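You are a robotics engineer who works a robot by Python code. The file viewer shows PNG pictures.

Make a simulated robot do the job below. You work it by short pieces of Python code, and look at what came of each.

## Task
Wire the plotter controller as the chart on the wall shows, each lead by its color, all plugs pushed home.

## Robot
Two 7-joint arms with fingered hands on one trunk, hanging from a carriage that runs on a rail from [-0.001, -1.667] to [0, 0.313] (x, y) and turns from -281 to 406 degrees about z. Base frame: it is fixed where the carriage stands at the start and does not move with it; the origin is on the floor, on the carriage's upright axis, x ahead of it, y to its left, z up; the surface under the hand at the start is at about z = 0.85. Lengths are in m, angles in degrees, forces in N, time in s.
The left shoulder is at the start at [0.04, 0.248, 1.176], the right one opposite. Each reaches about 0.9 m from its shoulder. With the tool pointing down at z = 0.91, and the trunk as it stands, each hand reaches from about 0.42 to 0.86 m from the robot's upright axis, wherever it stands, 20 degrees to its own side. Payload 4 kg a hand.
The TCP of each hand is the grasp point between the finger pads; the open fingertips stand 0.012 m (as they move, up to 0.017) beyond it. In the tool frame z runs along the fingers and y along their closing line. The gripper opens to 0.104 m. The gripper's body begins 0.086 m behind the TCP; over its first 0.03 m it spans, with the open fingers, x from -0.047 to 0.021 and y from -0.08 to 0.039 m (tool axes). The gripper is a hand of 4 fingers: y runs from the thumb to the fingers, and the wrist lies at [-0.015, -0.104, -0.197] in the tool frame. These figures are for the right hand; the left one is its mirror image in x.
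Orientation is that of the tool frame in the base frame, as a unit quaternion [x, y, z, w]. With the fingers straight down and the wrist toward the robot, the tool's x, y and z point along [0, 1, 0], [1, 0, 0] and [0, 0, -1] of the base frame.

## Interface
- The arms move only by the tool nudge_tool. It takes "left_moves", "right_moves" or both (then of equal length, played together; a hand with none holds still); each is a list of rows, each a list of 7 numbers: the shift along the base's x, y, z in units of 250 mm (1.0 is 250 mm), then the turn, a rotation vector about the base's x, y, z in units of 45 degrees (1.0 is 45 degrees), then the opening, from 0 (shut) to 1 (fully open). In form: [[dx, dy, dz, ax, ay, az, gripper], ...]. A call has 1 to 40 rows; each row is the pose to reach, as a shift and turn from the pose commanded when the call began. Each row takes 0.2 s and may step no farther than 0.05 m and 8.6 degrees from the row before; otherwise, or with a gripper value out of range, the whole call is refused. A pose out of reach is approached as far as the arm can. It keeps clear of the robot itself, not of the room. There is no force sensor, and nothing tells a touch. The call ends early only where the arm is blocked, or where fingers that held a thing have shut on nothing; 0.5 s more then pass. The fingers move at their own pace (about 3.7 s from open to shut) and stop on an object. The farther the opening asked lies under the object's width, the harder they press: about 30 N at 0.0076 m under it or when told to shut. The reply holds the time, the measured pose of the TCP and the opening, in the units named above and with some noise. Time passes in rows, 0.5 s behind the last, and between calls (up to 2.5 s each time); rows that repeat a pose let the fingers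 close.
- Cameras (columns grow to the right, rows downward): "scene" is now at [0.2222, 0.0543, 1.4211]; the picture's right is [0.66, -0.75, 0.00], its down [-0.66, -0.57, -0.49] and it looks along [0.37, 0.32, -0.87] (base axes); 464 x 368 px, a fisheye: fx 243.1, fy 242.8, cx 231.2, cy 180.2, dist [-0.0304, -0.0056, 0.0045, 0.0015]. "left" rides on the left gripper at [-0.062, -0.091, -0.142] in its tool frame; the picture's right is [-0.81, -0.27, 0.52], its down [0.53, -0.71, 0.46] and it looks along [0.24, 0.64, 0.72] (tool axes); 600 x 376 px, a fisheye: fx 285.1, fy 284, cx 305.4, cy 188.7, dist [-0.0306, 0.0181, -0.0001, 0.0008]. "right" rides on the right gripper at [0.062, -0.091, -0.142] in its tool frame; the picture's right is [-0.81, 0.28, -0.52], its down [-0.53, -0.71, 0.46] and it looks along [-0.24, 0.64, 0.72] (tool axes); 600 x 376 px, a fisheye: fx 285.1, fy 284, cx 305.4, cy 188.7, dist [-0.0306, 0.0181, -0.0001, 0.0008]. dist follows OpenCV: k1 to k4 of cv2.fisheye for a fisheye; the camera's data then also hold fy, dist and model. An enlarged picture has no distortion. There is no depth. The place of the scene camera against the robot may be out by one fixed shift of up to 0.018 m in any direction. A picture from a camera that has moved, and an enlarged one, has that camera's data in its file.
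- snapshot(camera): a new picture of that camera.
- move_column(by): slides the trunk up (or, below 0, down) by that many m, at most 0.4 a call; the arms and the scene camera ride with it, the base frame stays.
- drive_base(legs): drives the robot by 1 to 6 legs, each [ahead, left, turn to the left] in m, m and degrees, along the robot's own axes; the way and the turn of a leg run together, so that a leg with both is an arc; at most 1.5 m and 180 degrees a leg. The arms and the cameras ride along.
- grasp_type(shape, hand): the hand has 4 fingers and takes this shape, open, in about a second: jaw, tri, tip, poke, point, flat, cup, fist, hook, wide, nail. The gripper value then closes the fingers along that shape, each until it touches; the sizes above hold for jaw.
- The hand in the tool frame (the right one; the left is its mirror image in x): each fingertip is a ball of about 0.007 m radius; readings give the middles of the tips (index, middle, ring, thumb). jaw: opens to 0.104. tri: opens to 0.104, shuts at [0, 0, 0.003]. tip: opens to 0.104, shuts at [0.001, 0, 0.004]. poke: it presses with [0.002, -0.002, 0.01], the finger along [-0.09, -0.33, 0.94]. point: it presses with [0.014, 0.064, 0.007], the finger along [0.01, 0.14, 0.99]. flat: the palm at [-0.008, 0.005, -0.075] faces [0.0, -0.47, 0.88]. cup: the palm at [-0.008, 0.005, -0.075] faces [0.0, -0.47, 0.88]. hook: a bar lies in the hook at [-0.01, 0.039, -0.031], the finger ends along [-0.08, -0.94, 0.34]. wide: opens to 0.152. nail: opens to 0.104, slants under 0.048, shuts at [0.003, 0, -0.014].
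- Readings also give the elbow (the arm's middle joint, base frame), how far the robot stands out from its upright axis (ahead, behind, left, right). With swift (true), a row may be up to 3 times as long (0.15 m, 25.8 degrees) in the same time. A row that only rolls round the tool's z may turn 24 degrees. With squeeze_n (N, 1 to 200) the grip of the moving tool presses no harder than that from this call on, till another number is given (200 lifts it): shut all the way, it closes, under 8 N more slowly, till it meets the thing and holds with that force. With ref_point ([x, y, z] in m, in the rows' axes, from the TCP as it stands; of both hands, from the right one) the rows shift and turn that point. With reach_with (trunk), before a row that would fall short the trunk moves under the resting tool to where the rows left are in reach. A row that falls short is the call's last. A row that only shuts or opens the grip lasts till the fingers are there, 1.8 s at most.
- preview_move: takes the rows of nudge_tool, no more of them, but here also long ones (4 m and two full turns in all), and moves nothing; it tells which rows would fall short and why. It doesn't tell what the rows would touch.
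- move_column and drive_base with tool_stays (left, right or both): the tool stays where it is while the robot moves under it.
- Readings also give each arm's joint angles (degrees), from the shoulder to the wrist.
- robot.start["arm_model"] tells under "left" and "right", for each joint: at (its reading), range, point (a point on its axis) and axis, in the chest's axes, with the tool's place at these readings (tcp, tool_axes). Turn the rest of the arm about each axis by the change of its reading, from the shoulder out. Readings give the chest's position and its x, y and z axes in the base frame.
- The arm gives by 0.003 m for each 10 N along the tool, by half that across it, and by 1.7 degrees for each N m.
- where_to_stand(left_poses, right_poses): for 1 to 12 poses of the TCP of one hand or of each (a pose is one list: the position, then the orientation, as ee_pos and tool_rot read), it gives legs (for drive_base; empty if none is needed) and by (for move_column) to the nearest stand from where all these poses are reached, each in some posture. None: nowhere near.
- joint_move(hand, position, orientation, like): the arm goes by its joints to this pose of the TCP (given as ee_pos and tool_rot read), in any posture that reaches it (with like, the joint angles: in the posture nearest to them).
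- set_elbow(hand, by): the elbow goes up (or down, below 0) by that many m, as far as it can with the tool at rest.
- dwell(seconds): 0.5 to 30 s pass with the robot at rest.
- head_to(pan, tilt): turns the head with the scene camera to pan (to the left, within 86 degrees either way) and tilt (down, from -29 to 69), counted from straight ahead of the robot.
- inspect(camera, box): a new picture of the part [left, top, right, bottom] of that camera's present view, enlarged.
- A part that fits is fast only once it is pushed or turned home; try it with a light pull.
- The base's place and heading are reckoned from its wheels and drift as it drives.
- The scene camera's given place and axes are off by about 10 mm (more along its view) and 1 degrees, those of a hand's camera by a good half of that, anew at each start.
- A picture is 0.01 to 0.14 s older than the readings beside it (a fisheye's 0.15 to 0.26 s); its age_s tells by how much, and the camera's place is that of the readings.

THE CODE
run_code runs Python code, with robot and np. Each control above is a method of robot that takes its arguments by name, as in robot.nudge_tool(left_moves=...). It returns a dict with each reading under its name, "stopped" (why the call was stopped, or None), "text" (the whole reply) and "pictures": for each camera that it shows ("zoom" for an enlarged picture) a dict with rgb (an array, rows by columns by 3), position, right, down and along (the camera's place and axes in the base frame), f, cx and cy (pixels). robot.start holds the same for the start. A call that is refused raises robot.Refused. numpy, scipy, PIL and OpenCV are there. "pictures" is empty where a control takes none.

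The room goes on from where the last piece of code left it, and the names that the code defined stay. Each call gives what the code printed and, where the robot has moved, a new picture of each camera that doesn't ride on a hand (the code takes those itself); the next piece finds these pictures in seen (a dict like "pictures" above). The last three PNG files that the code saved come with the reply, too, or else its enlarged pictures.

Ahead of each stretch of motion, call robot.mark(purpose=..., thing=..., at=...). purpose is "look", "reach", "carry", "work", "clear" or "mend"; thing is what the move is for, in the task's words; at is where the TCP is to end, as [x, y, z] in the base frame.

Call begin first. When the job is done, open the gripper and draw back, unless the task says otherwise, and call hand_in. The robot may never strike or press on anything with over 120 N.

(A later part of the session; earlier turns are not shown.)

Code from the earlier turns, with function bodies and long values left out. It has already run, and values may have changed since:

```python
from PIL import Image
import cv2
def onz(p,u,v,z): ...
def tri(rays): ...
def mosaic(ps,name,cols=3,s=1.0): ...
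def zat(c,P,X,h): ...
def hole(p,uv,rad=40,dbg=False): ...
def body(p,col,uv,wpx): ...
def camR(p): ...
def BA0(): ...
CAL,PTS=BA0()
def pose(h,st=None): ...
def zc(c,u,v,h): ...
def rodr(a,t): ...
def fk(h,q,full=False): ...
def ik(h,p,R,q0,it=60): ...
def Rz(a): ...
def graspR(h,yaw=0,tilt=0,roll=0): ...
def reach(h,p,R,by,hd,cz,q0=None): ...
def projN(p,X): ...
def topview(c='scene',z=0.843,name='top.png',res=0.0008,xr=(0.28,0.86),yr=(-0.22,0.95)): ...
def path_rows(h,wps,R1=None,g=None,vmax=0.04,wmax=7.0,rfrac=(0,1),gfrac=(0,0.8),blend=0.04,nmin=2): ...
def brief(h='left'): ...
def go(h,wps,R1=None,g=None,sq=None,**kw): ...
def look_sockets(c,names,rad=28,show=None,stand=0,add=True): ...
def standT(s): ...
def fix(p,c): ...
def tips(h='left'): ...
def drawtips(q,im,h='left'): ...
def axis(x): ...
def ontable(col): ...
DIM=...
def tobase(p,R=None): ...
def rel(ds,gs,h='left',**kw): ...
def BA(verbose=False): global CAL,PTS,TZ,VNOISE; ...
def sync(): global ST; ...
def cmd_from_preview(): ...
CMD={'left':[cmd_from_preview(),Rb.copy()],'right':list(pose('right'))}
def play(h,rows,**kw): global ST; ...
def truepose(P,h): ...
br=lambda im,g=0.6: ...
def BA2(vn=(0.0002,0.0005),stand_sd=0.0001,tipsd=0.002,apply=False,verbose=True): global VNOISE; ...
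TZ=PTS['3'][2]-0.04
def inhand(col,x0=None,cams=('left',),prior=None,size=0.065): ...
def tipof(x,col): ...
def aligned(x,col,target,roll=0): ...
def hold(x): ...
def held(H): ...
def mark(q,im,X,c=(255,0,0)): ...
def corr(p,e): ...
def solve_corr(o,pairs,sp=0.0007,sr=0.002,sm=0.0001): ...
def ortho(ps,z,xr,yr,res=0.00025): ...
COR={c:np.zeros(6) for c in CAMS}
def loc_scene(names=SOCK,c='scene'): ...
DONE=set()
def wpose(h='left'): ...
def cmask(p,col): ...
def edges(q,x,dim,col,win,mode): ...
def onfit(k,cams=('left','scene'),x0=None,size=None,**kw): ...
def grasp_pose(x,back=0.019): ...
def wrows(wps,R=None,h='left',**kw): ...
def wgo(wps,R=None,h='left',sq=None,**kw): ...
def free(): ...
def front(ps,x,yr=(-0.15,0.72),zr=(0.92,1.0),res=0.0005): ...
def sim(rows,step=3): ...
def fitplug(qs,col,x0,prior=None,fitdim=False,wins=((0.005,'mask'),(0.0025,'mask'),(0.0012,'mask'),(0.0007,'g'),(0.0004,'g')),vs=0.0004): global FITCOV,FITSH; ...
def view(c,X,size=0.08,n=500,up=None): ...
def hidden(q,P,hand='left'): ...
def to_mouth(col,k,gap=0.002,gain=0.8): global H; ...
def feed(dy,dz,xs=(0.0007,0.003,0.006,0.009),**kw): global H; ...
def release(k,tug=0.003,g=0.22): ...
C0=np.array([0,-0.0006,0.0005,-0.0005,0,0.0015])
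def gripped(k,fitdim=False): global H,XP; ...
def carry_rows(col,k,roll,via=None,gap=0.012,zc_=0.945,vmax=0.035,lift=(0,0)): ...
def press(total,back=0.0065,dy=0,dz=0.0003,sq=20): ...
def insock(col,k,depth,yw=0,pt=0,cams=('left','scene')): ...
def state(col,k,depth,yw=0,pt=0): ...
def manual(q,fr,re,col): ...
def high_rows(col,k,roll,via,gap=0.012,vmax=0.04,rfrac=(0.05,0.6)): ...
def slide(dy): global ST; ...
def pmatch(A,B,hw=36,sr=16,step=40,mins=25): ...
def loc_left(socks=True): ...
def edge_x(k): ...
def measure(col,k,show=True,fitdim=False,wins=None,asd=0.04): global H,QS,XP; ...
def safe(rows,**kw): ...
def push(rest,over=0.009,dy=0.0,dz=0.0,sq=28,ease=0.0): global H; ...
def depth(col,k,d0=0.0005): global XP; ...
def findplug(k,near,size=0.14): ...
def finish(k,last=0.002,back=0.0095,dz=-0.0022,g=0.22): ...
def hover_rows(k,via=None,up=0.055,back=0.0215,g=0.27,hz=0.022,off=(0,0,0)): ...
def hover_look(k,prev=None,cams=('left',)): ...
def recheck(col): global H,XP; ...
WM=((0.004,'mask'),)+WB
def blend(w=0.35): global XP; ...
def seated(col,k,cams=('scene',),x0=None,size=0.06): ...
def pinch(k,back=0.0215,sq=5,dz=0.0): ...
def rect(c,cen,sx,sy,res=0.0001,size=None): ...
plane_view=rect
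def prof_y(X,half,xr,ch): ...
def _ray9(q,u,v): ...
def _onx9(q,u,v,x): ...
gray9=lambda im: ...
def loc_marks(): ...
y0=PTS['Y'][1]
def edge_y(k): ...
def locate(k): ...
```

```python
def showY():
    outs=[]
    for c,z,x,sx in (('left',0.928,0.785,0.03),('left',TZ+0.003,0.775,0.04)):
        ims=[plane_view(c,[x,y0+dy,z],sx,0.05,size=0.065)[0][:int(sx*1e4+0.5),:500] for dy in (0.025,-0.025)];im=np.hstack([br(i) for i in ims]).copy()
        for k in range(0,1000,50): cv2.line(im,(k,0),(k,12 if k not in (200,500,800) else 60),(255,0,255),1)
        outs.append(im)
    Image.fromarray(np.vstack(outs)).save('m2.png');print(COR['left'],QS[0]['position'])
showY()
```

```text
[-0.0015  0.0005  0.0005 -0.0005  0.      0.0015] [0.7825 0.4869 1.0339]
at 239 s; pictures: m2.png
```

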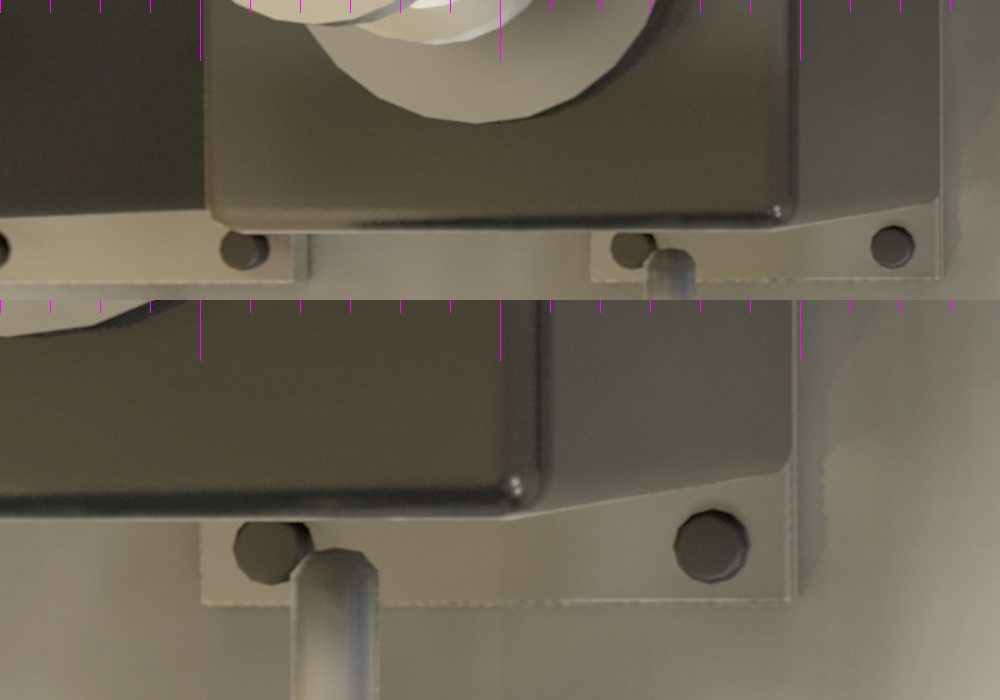

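```python
def edge_yz(k):
    y0=PTS[k][1];o=view('left',PTS[k],0.03,50)['position'];A=[];B=[]
    for X,ch,off in (([0.783,y0+0.03,0.928],0,0.00005),([0.79,y0-0.03,TZ+0.003],1,-0.00005)):
        ys,g=prof_y(X,0.003,0.002,ch);B.append(ys[g.argmin()]-X[1]-off);A.append([1,(X[1]-o[1])/(o[2]-X[2])])
    d=np.linalg.solve(np.array(A),-np.array(B));print('edges',np.array(B)*1000,'dy,dz',d*1000);return d
def locate(k):
    sync();loc_marks();vs=np.ones((2,2))*0.00012;COR['left']=C0+np.array([-0.00045,0.001,0,0,0,0])
    COR['left'][1:3]+=edge_yz(k);e=edge_x(k)
    if e is not None: COR['left'][0]+=PTS[k][0]+0.00075-e
    vs[0,:]=0.0002
    return vs
measure('blue','Y',wins=WM,asd=0.02);showY()
```

```text
marks [ 0.0216  0.0577 -0.0608  0.0744  0.1851  0.4424] {'X': 0.0, '1': 0.02, '2': 0.02, '3': 0.03, '4': 0.01, '5': 0.02}
edges [-1.    0.75] dy,dz [-1.2413  2.485 ]
edge [0.778  0.7781 0.778  0.778  0.778 ]
blue front [0.7428 0.5514 0.8921] yaw,pitch [ 0.2 -0.3] sd [0.2 0.2 0.2] [0.3 0.7] edges [62, 35] shift mm [[-0.01, 0.04], [0.01, -0.01]] 
in hand (array([-0.0224, -0.002 , -0.0125]), array([-0.9999, -0.0086,  0.0106])) change mm [-0.054   0.1039 -0.2116] 
TIP-SOCKET mm [-3.6312 -0.7635  0.5057] pred [-3.6824 -0.9665  0.3732] FRONT-SOCKET [-33.5306  -0.8455   0.6724] lag [-2.9662 -2.2197 -2.2137]
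m.png tile 640 640
[-0.0014 -0.0008  0.003  -0.0005  0.      0.0015] [0.7827 0.4855 1.0363]
at 239 s; pictures: m.png, m2.png
```

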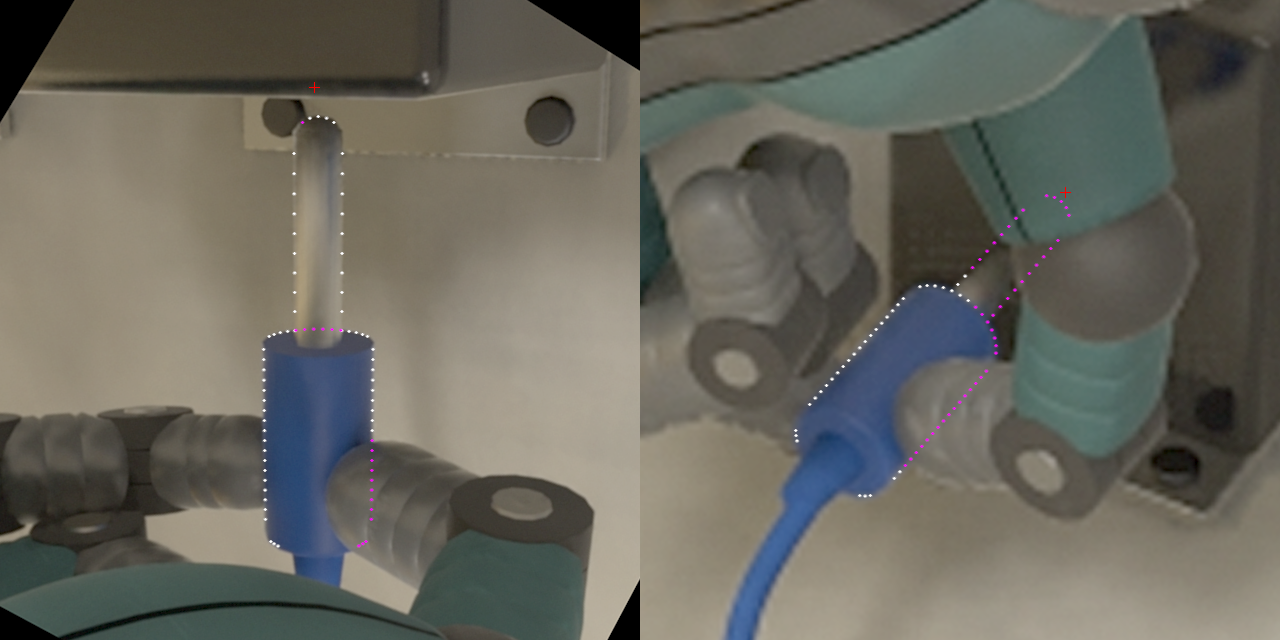

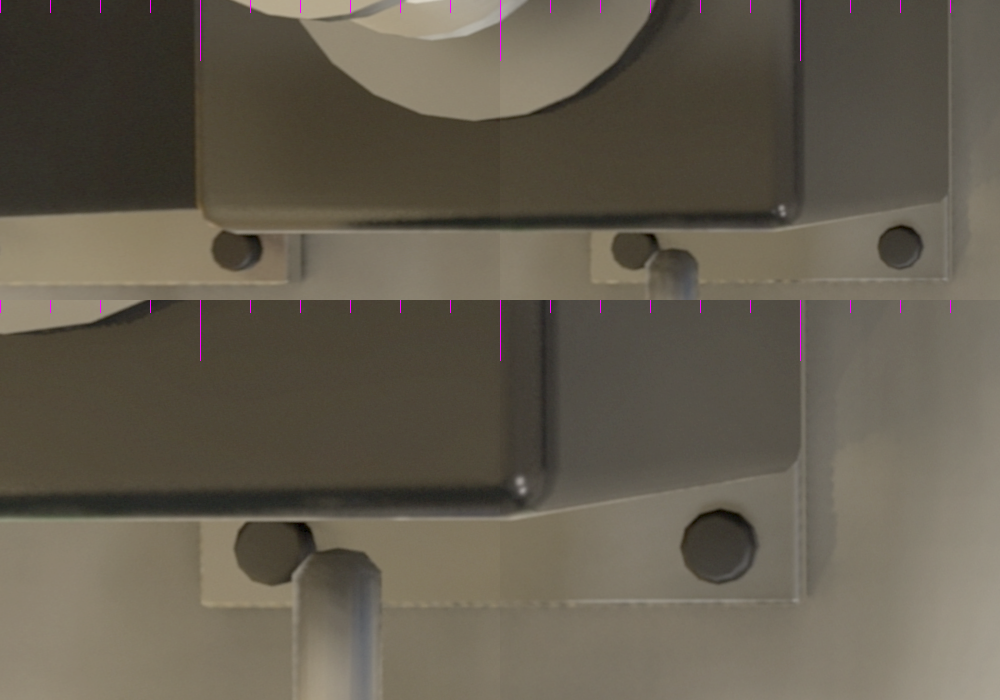

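```python
feed(0.6,-0.4,xs=(0.001,0.004,0.007,0.011,0.015,0.019))
```

```text
t 240.8 stop None pos [0.7389, 0.5518, 0.8764] w 0.0067 tips [-0.0024, 0.0104, -0.0134] [-0.0028, -0.0136, -0.0154] 
  q [-2.0, 99.4, -21.2, 87.7, 79.7, -86.2, 134.0] elb [0.4449, 0.6614, 1.2148] chest [0.0004, 0.2999, 1.1761]
at 241 s; pictures: scene
```

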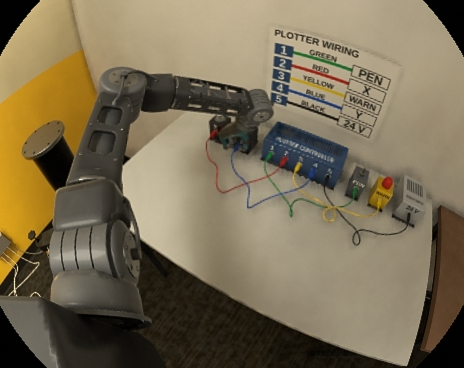

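```python
measure('blue','Y',wins=WM,asd=0.03)
```

```text
marks [-0.1609  0.0745  0.0243 -0.0689  0.5763  0.4677] {'X': 0.01, '1': 0.01, '2': 0.03, '3': 0.03, '4': 0.04, '5': 0.03}
edges [-0.05  1.5 ] dy,dz [-1.923   2.2005]
edge [0.7777 0.7777 0.7776 0.7776 0.7776]
blue front [0.7598 0.5528 0.8903] yaw,pitch [0.7 0.3] sd [0.2 0.2 0.3] [0.5 0.9] edges [41, 42] shift mm [[-0.24, -0.06], [0.03, 0.08]] 
in hand (array([-0.0213, -0.0011, -0.0115]), array([-1.    , -0.0008, -0.0047])) change mm [1.183  0.8784 0.9787] 
TIP-SOCKET mm [13.4048  0.9316 -0.9199] pred [14.5964 -0.0734 -0.2311] FRONT-SOCKET [-16.4927   0.5823  -1.0947] lag [-2.1622 -2.3975 -2.0073]
m.png tile 640 640
at 241 s; pictures: m.png
```

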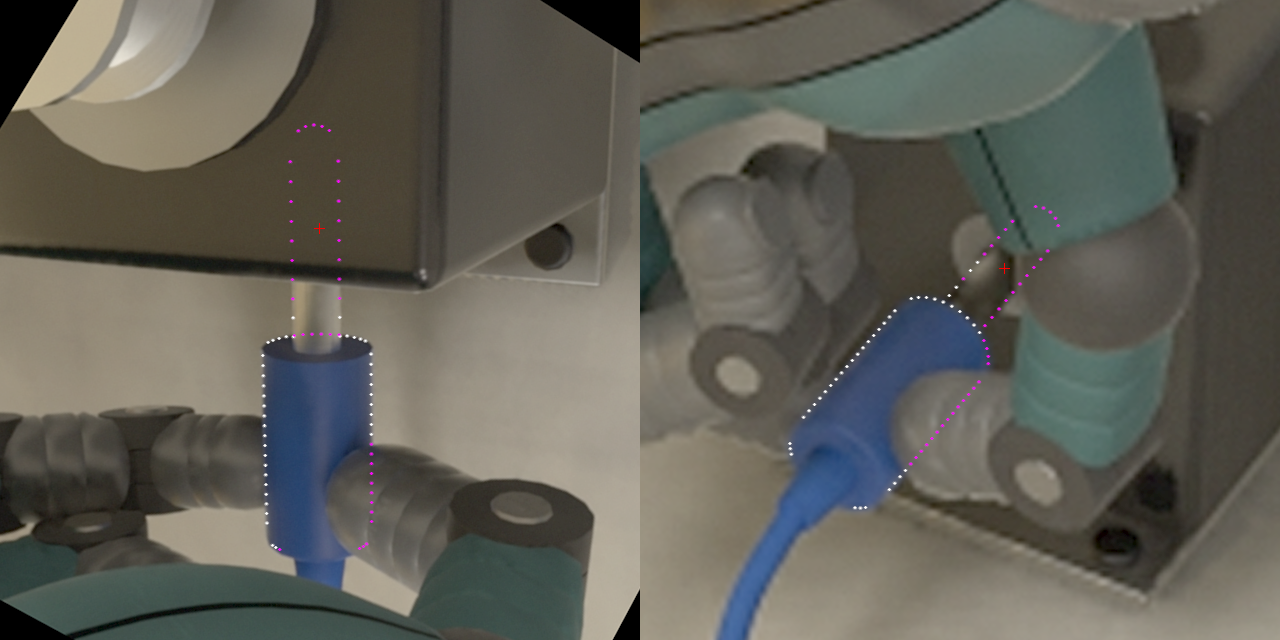

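```python
push(0.0168, over=0.009, dy=-0.0002, dz=0.0008)
```

```text
t 242.9 stop None pos [0.7579, 0.5519, 0.877] w 0.0053 tips [-0.0024, 0.0104, -0.0134] [0.0011, -0.0131, -0.0156] 
  q [0.8, 85.1, -8.7, 81.1, 64.1, -98.8, 127.2] elb [0.4515, 0.6573, 1.1442] chest [-0.003, 0.3006, 1.1756]
at 243 s; pictures: scene
```

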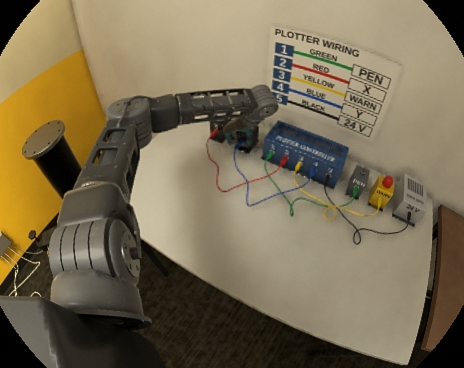

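```python
locate('Y');t,qs=seated('blue','Y',cams=('left','scene'));mosaic(t,'m.png');print((CMD['left'][0]-wpose()[0])*1000);seated('blue','Y')
```

```text
marks [-0.0201 -0.0173  0.0201 -0.2819 -0.0065  0.2894] {'X': 0.01, '1': 0.02, '2': 0.03, '3': 0.05, '4': 0.03, '5': 0.02}
edges [1.45 0.8 ] dy,dz [-0.6193 -0.9187]
edge [0.7776 0.7776 0.7775 0.7772 0.7775]
blue front [0.7781 0.5523 0.8914] yaw,pitch [-0.2  0.2] sd [0.3 0.1 0.2] [0.6 1. ] edges [0, 26] shift mm [[0.0, 0.0], [-0.01, -0.01]] 
SEAT Y [1.8108 0.0189 0.0106]
m.png tile 600 600
[ 4.2309 -3.7564  3.5576]
blue front [0.7781 0.5523 0.8914] yaw,pitch [-0.4  0.5] sd [0.3 0.1 0.2] [0.6 0.9] edges [29] shift mm [[-0.01, -0.01]] 
SEAT Y [1.8241 0.0238 0.0152]
at 243 s; pictures: m.png
```

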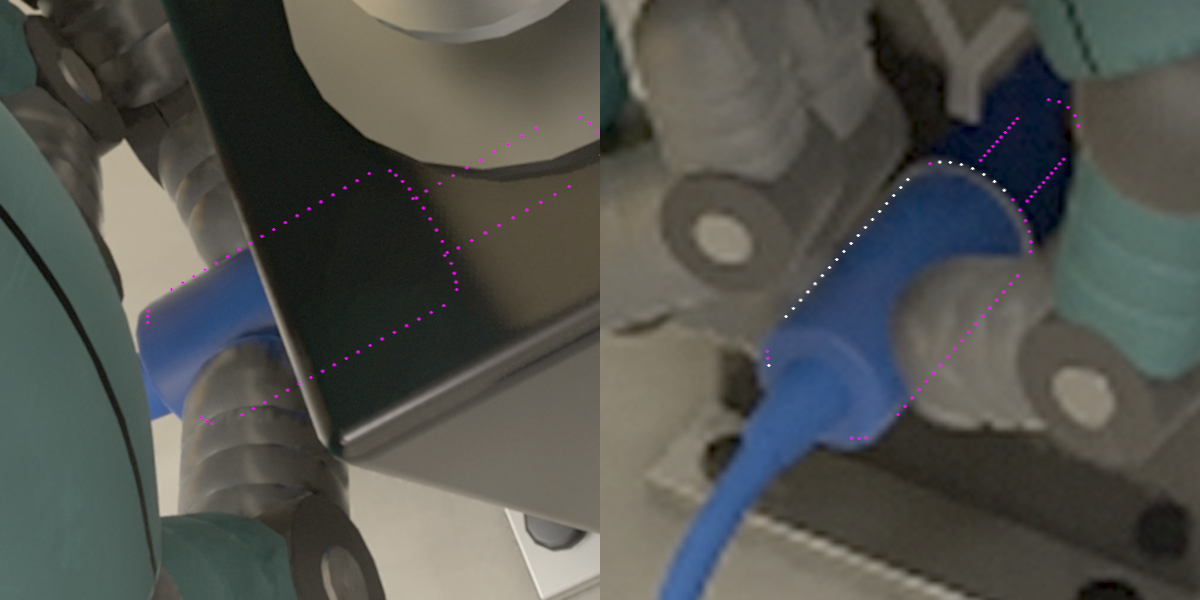

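```python
def seated2(col,k,cams=('scene',),size=0.06,n=600):
    S=PTS[k];x0=np.r_[S,0,0];qs=[view(c,S-[0.012,0,0],size,n) for c in cams];D0=list(DIM[col]);DIM[col]=D0[:3]+[0.02]
    x,t,d=fitplug(qs,col,x0,lambda x:np.r_[(x[1:3]-S[1:3])/0.0002,x[3:]/0.02],wins=((0.0007,'g'),(0.0005,'g'),(0.0004,'g')),vs=0.00012);DIM[col]=D0
    print('SEAT',k,(x[:3]-S)*1000);return [br(i) for i in t],qs
t,qs=seated2('blue','Y',('left','scene'));mosaic(t,'m.png')
```

```text
blue front [0.7765 0.5522 0.8913] yaw,pitch [-0.5  0.6] sd [0.2 0.1 0.2] [0.5 0.7] edges [3, 35] shift mm [[0.04, 0.0], [-0.02, 0.03]] 
SEAT Y [ 0.2202 -0.0075 -0.1196]
m.png tile 600 600
at 243 s; pictures: m.png
```

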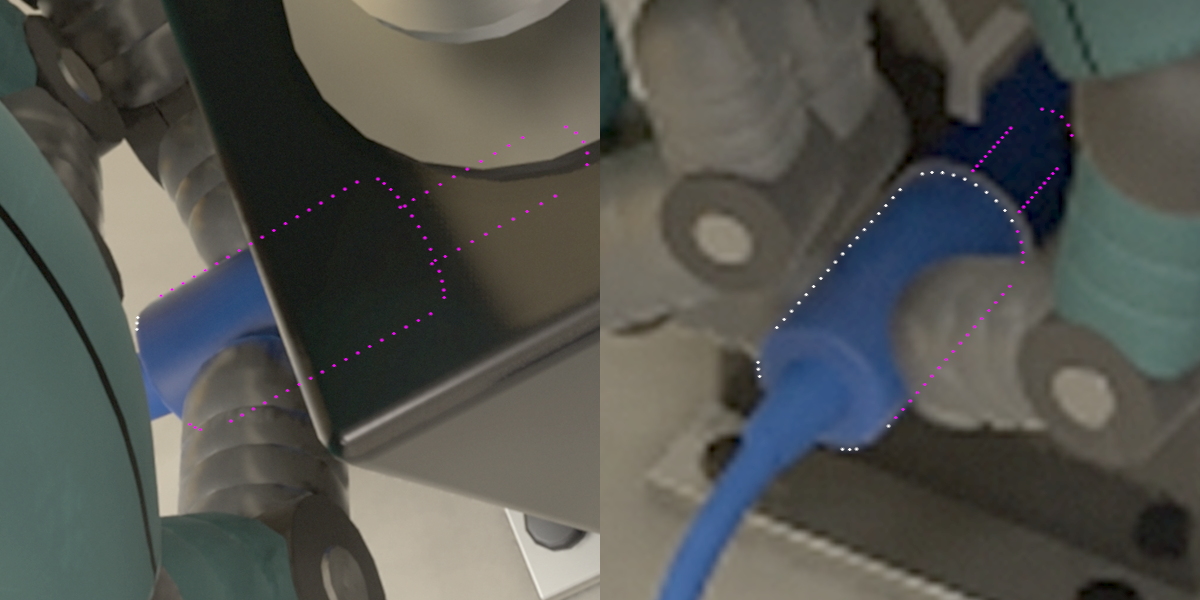

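```python
rel([[-0.004,0.0003,-0.0012],[-0.008,0.0006,-0.0025],[-0.011,0.0006,-0.0028],[-0.0125,0.0006,-0.0028]],0.0)
```

```text
t 243.9 stop None pos [0.757, 0.5527, 0.8789] w 0.0052 tips [-0.0029, 0.0094, -0.0121] [-0.0011, -0.0139, -0.0147] 
  q [-5.8, 93.8, -11.8, 83.8, 74.0, -90.8, 131.1] elb [0.455, 0.6566, 1.1882] chest [0.0007, 0.3, 1.175]
at 244 s; pictures: scene
```

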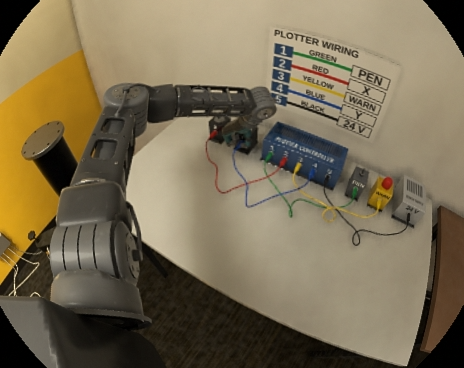

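```python
locate('Y');t,qs=seated2('blue','Y',('left','scene'));mosaic(t,'m.png');print((CMD['left'][0]-wpose()[0])*1000)
```

```text
marks [-0.1789  0.0884 -0.0081  0.1872  0.8012  0.4419] {'X': 0.0, '1': 0.0, '2': 0.03, '3': 0.01, '4': 0.01, '5': 0.03}
edges [0.55 1.8 ] dy,dz [-2.1399  1.8115]
edge [0.7762 0.7762 0.7762 0.776  0.7761]
blue front [0.7763 0.5523 0.8915] yaw,pitch [-0.3 -0.1] sd [0.2 0.1 0.2] [0.5 0.7] edges [7, 39] shift mm [[-0.16, -0.25], [0.2, 0.15]] 
SEAT Y [0.0097 0.0605 0.0639]
m.png tile 600 600
[-7.4711 -2.7486 -2.6562]
at 244 s; pictures: m.png
```

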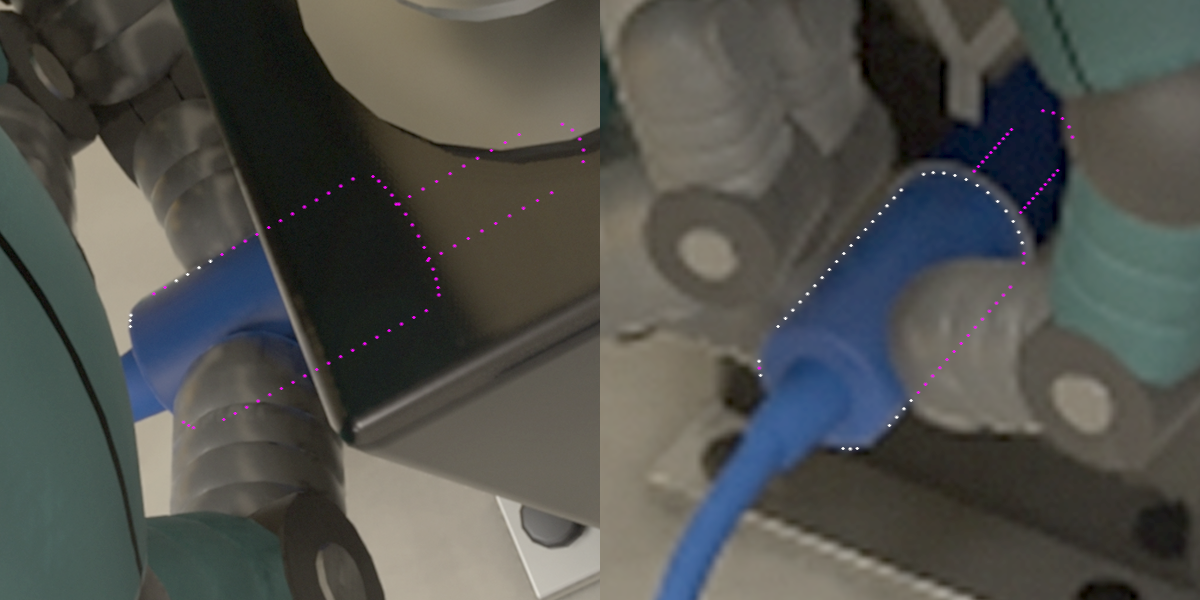

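```python
robot.mark(purpose='clear',thing='plug in socket Y',at=[0.62,0.53,1.13])
rel([[0,0,0]],0.26);sync();DONE.add('Y');p0=wpose()[0]
rows=wrows([p0+[-0.008,0,0.06],[0.62,0.53,1.13]],None,g=1.0,vmax=0.03,blend=0.04,gfrac=(0.3,0.6));safe(rows)
```

```text
t 245.2 stop None pos [0.7525, 0.5512, 0.877] w 0.0287 tips [-0.002, 0.0208, -0.014] [-0.0022, -0.0209, -0.0149] 
  q [-5.8, 94.0, -11.9, 83.9, 74.2, -90.8, 131.1] elb [0.4518, 0.659, 1.1874] chest [0.0009, 0.2994, 1.1764]
13 every row is in reach
t 248.3 stop None pos [0.6199, 0.531, 1.1292] w 0.0961 tips [-0.0015, 0.0572, 0.0036] [-0.0001, -0.0593, 0.0011] 
  q [27.6, 130.9, -28.6, 110.9, 104.9, -102.0, 132.9] elb [0.3319, 0.6798, 1.3668] chest [0.0009, 0.2994, 1.1764]
at 248 s; pictures: scene
```

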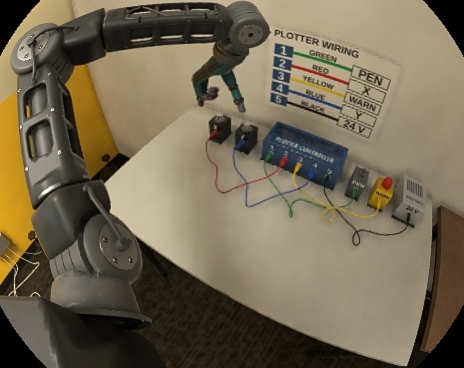

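```python
sync();loc_marks();tiles=[]
for col,k in (('green','1'),('red','2'),('yellow','3'),('blue','4'),('black','5'),('green','PEN'),('red','X'),('yellow','WARN'),('blue','Y'),('black','24V')):
    t,qs=seated2(col,k);im=cv2.resize(t[0],(380,380),interpolation=cv2.INTER_AREA);cv2.putText(im,k,(5,25),0,0.8,(255,255,255),2);tiles.append(im)
Image.fromarray(np.vstack([np.hstack(tiles[:5]),np.hstack(tiles[5:])])).save('seats.png');topview(z=TZ+0.004,xr=(0.28,0.92))
r=robot.inspect(camera='scene',box=[255,15,415,175]);Image.fromarray(np.asarray(r['pictures']['zoom']['rgb']).astype(np.uint8)).resize((800,800)).save('chart.png');print(r['text'][:900])
```

```text
marks [-0.0543  0.0612  0.0505  0.0071  0.0018  0.4163] {'X': 0.0, '1': 0.02, '2': 0.02, '3': 0.02, '4': 0.03, '5': 0.03}
green front [0.7765 0.4423 0.8914] yaw,pitch [0.1 0.2] sd [0.3 0.1 0.2] [0.4 0.9] edges [56] shift mm [[-0.01, -0.01]] 
SEAT 1 [0.1307 0.0468 0.0208]
red front [0.7763 0.3924 0.8915] yaw,pitch [-0.6 -0.2] sd [0.3 0.1 0.2] [0.4 0.9] edges [56] shift mm [[-0.04, -0.04]] 
SEAT 2 [-0.1292  0.1302  0.0748]
yellow front [0.7763 0.3423 0.8914] yaw,pitch [-0.5 -0.3] sd [0.3 0.1 0.2] [0.3 0.9] edges [56] shift mm [[-0.01, -0.02]] 
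SEAT 3 [-0.1439  0.0524  0.0424]
blue front [0.7766 0.2923 0.8915] yaw,pitch [-0.5 -0.3] sd [0.3 0.1 0.2] [0.3 0.9] edges [56] shift mm [[-0.02, -0.02]] 
SEAT 4 [0.1527 0.0791 0.0507]
black front [0.7771 0.2422 0.8914] yaw,pitch [ 0.6 -0.6] sd [0.3 0.1 0.2] [0.3 0.9] edges [54] shift mm [[0.01, 0.01]] 
SEAT 5 [ 0.6125 -0.0317 -0.0123]
green front [0.777  0.1423 0.8914] yaw,pitch [-0.4  0.2] sd [0.3 0.1 0.2] [0.3 0.9] edges [56] shift mm [[-0.02, -0.01]] 
SEAT PEN [ 0.4723  0.0511 -0.0023]
red front [0.7761 0.6623 0.8915] yaw,pitch [ 0.3 -0.7] sd [0.3 0.2 0.2] [0.6 0.8] edges [56] shift mm [[-0.01, -0.02]] 
SEAT X [-0.1366  0.022   0.0516]
yellow front [0.7766 0.0522 0.8914] yaw,pitch [-0.7 -0.4] sd [0.3 0.1 0.2] [0.4 0.9] edges [53] shift mm [[-0.0, 0.01]] 
SEAT WARN [ 0.0354 -0.015  -0.0362]
blue front [0.7761 0.5523 0.8915] yaw,pitch [-0.1 -0.5] sd [0.3 0.1 0.2] [0.5 0.8] edges [56] shift mm [[-0.01, -0.02]] 
SEAT Y [-0.1885  0.0279  0.0567]
black front [ 0.7773 -0.0676  0.8913] yaw,pitch [-2.   0.8] sd [0.3 0.1 0.2] [0.5 0.8] edges [56] shift mm [[-0.04, -0.0]] 
SEAT 24V [ 0.7428  0.1144 -0.0572]
1.59 times; it has an f, cx and cy of its own
at 254 s; pictures: seats.png, top.png, chart.png
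```

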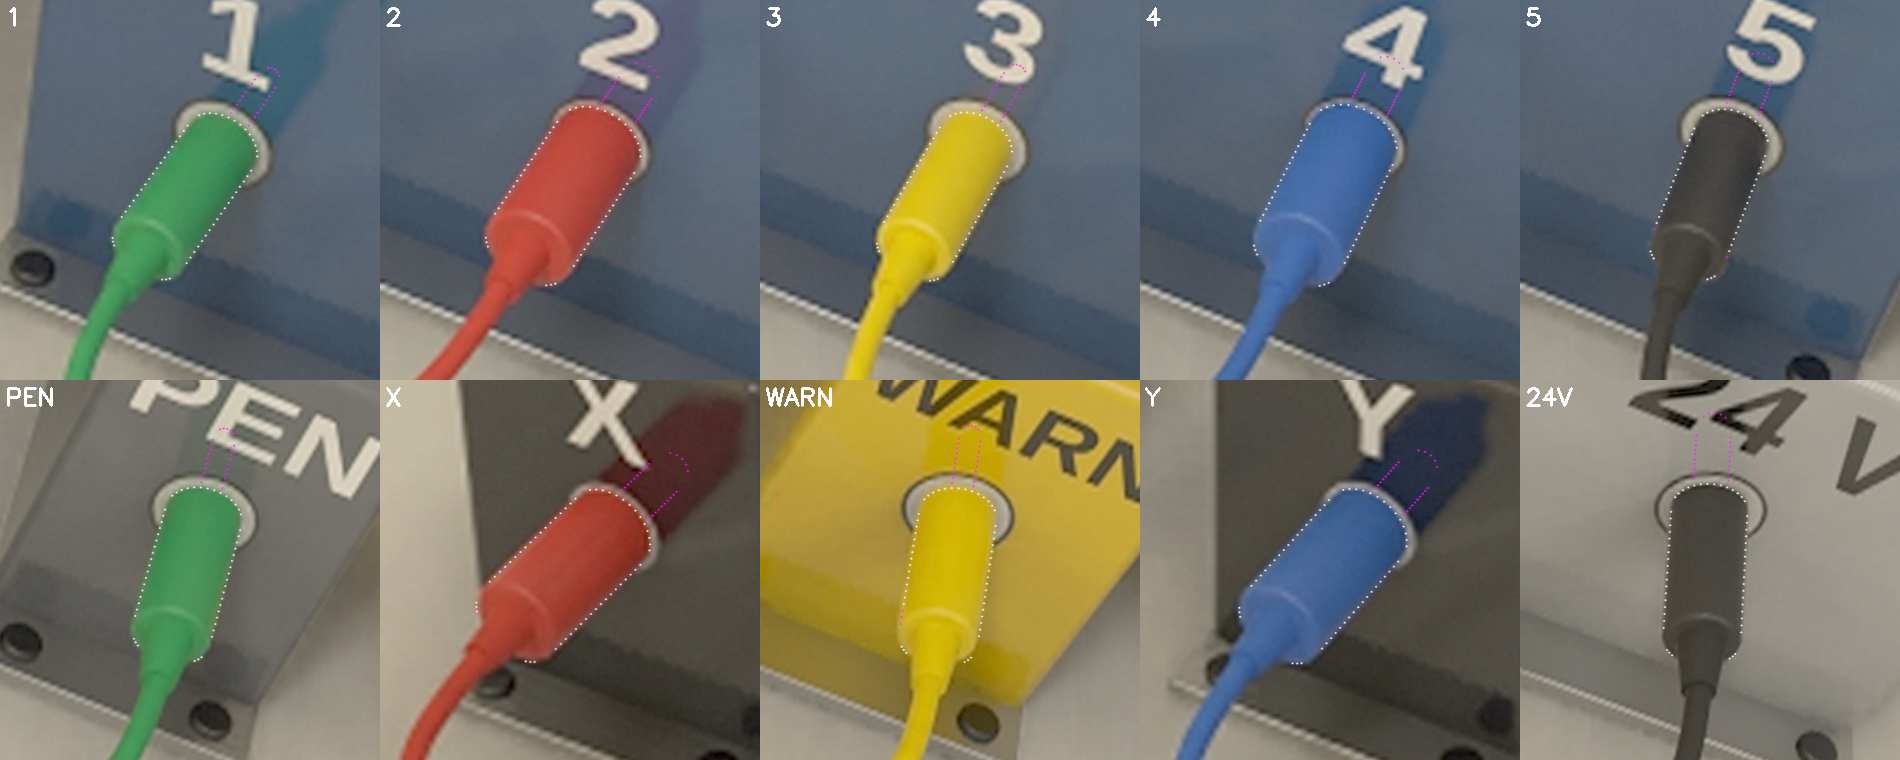

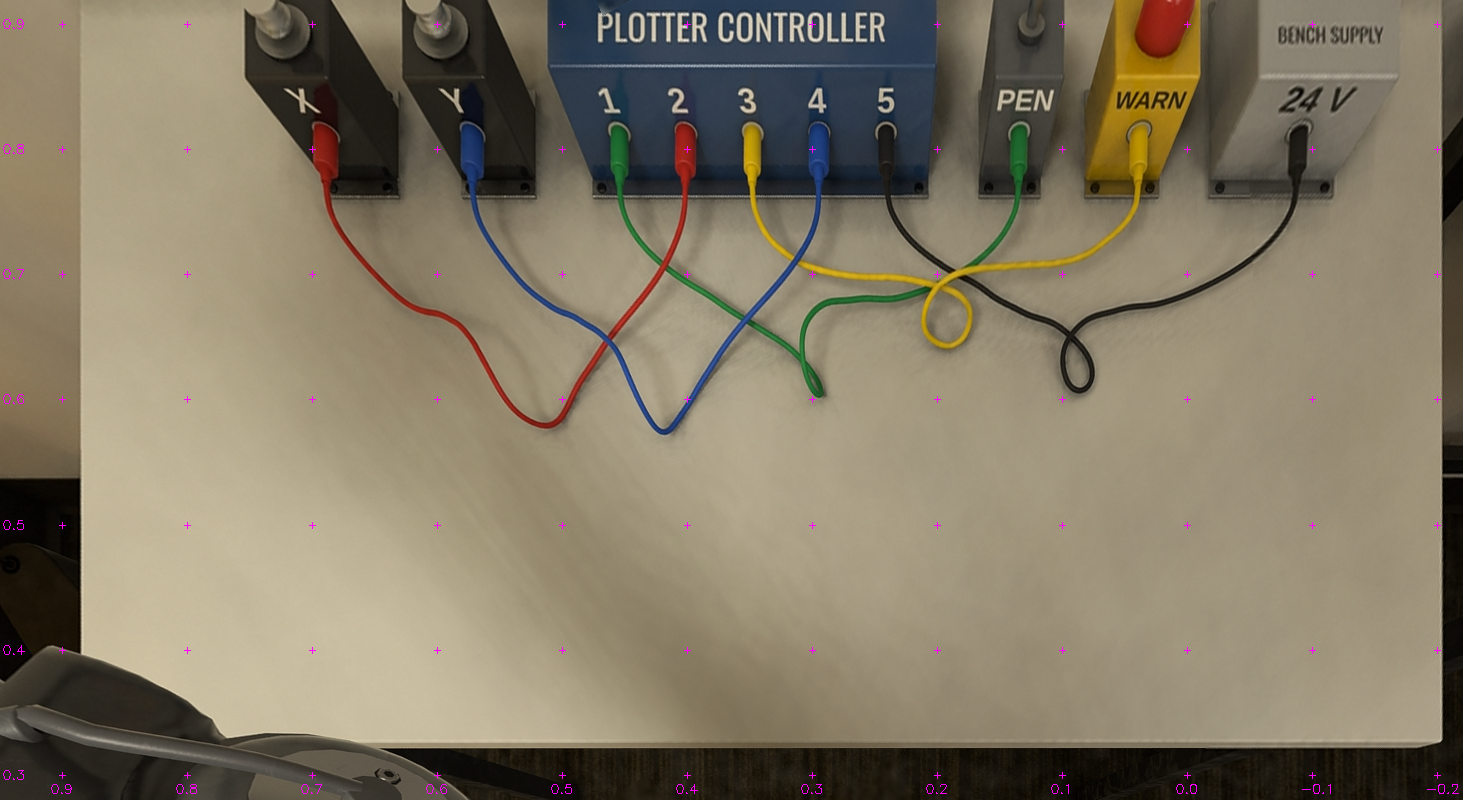

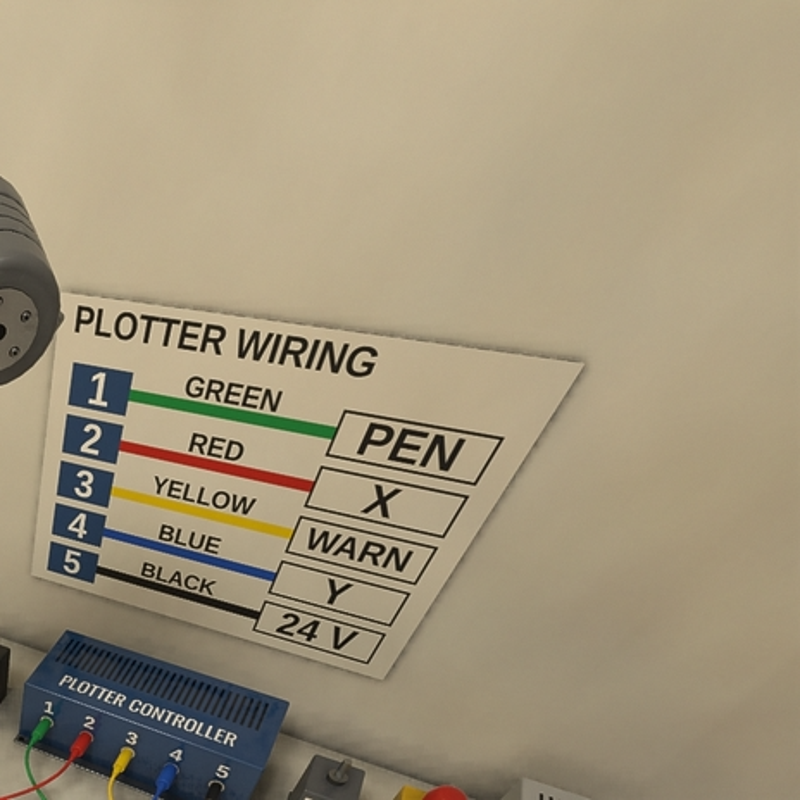

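Request:
hand_in()

```text
Handed in.
```

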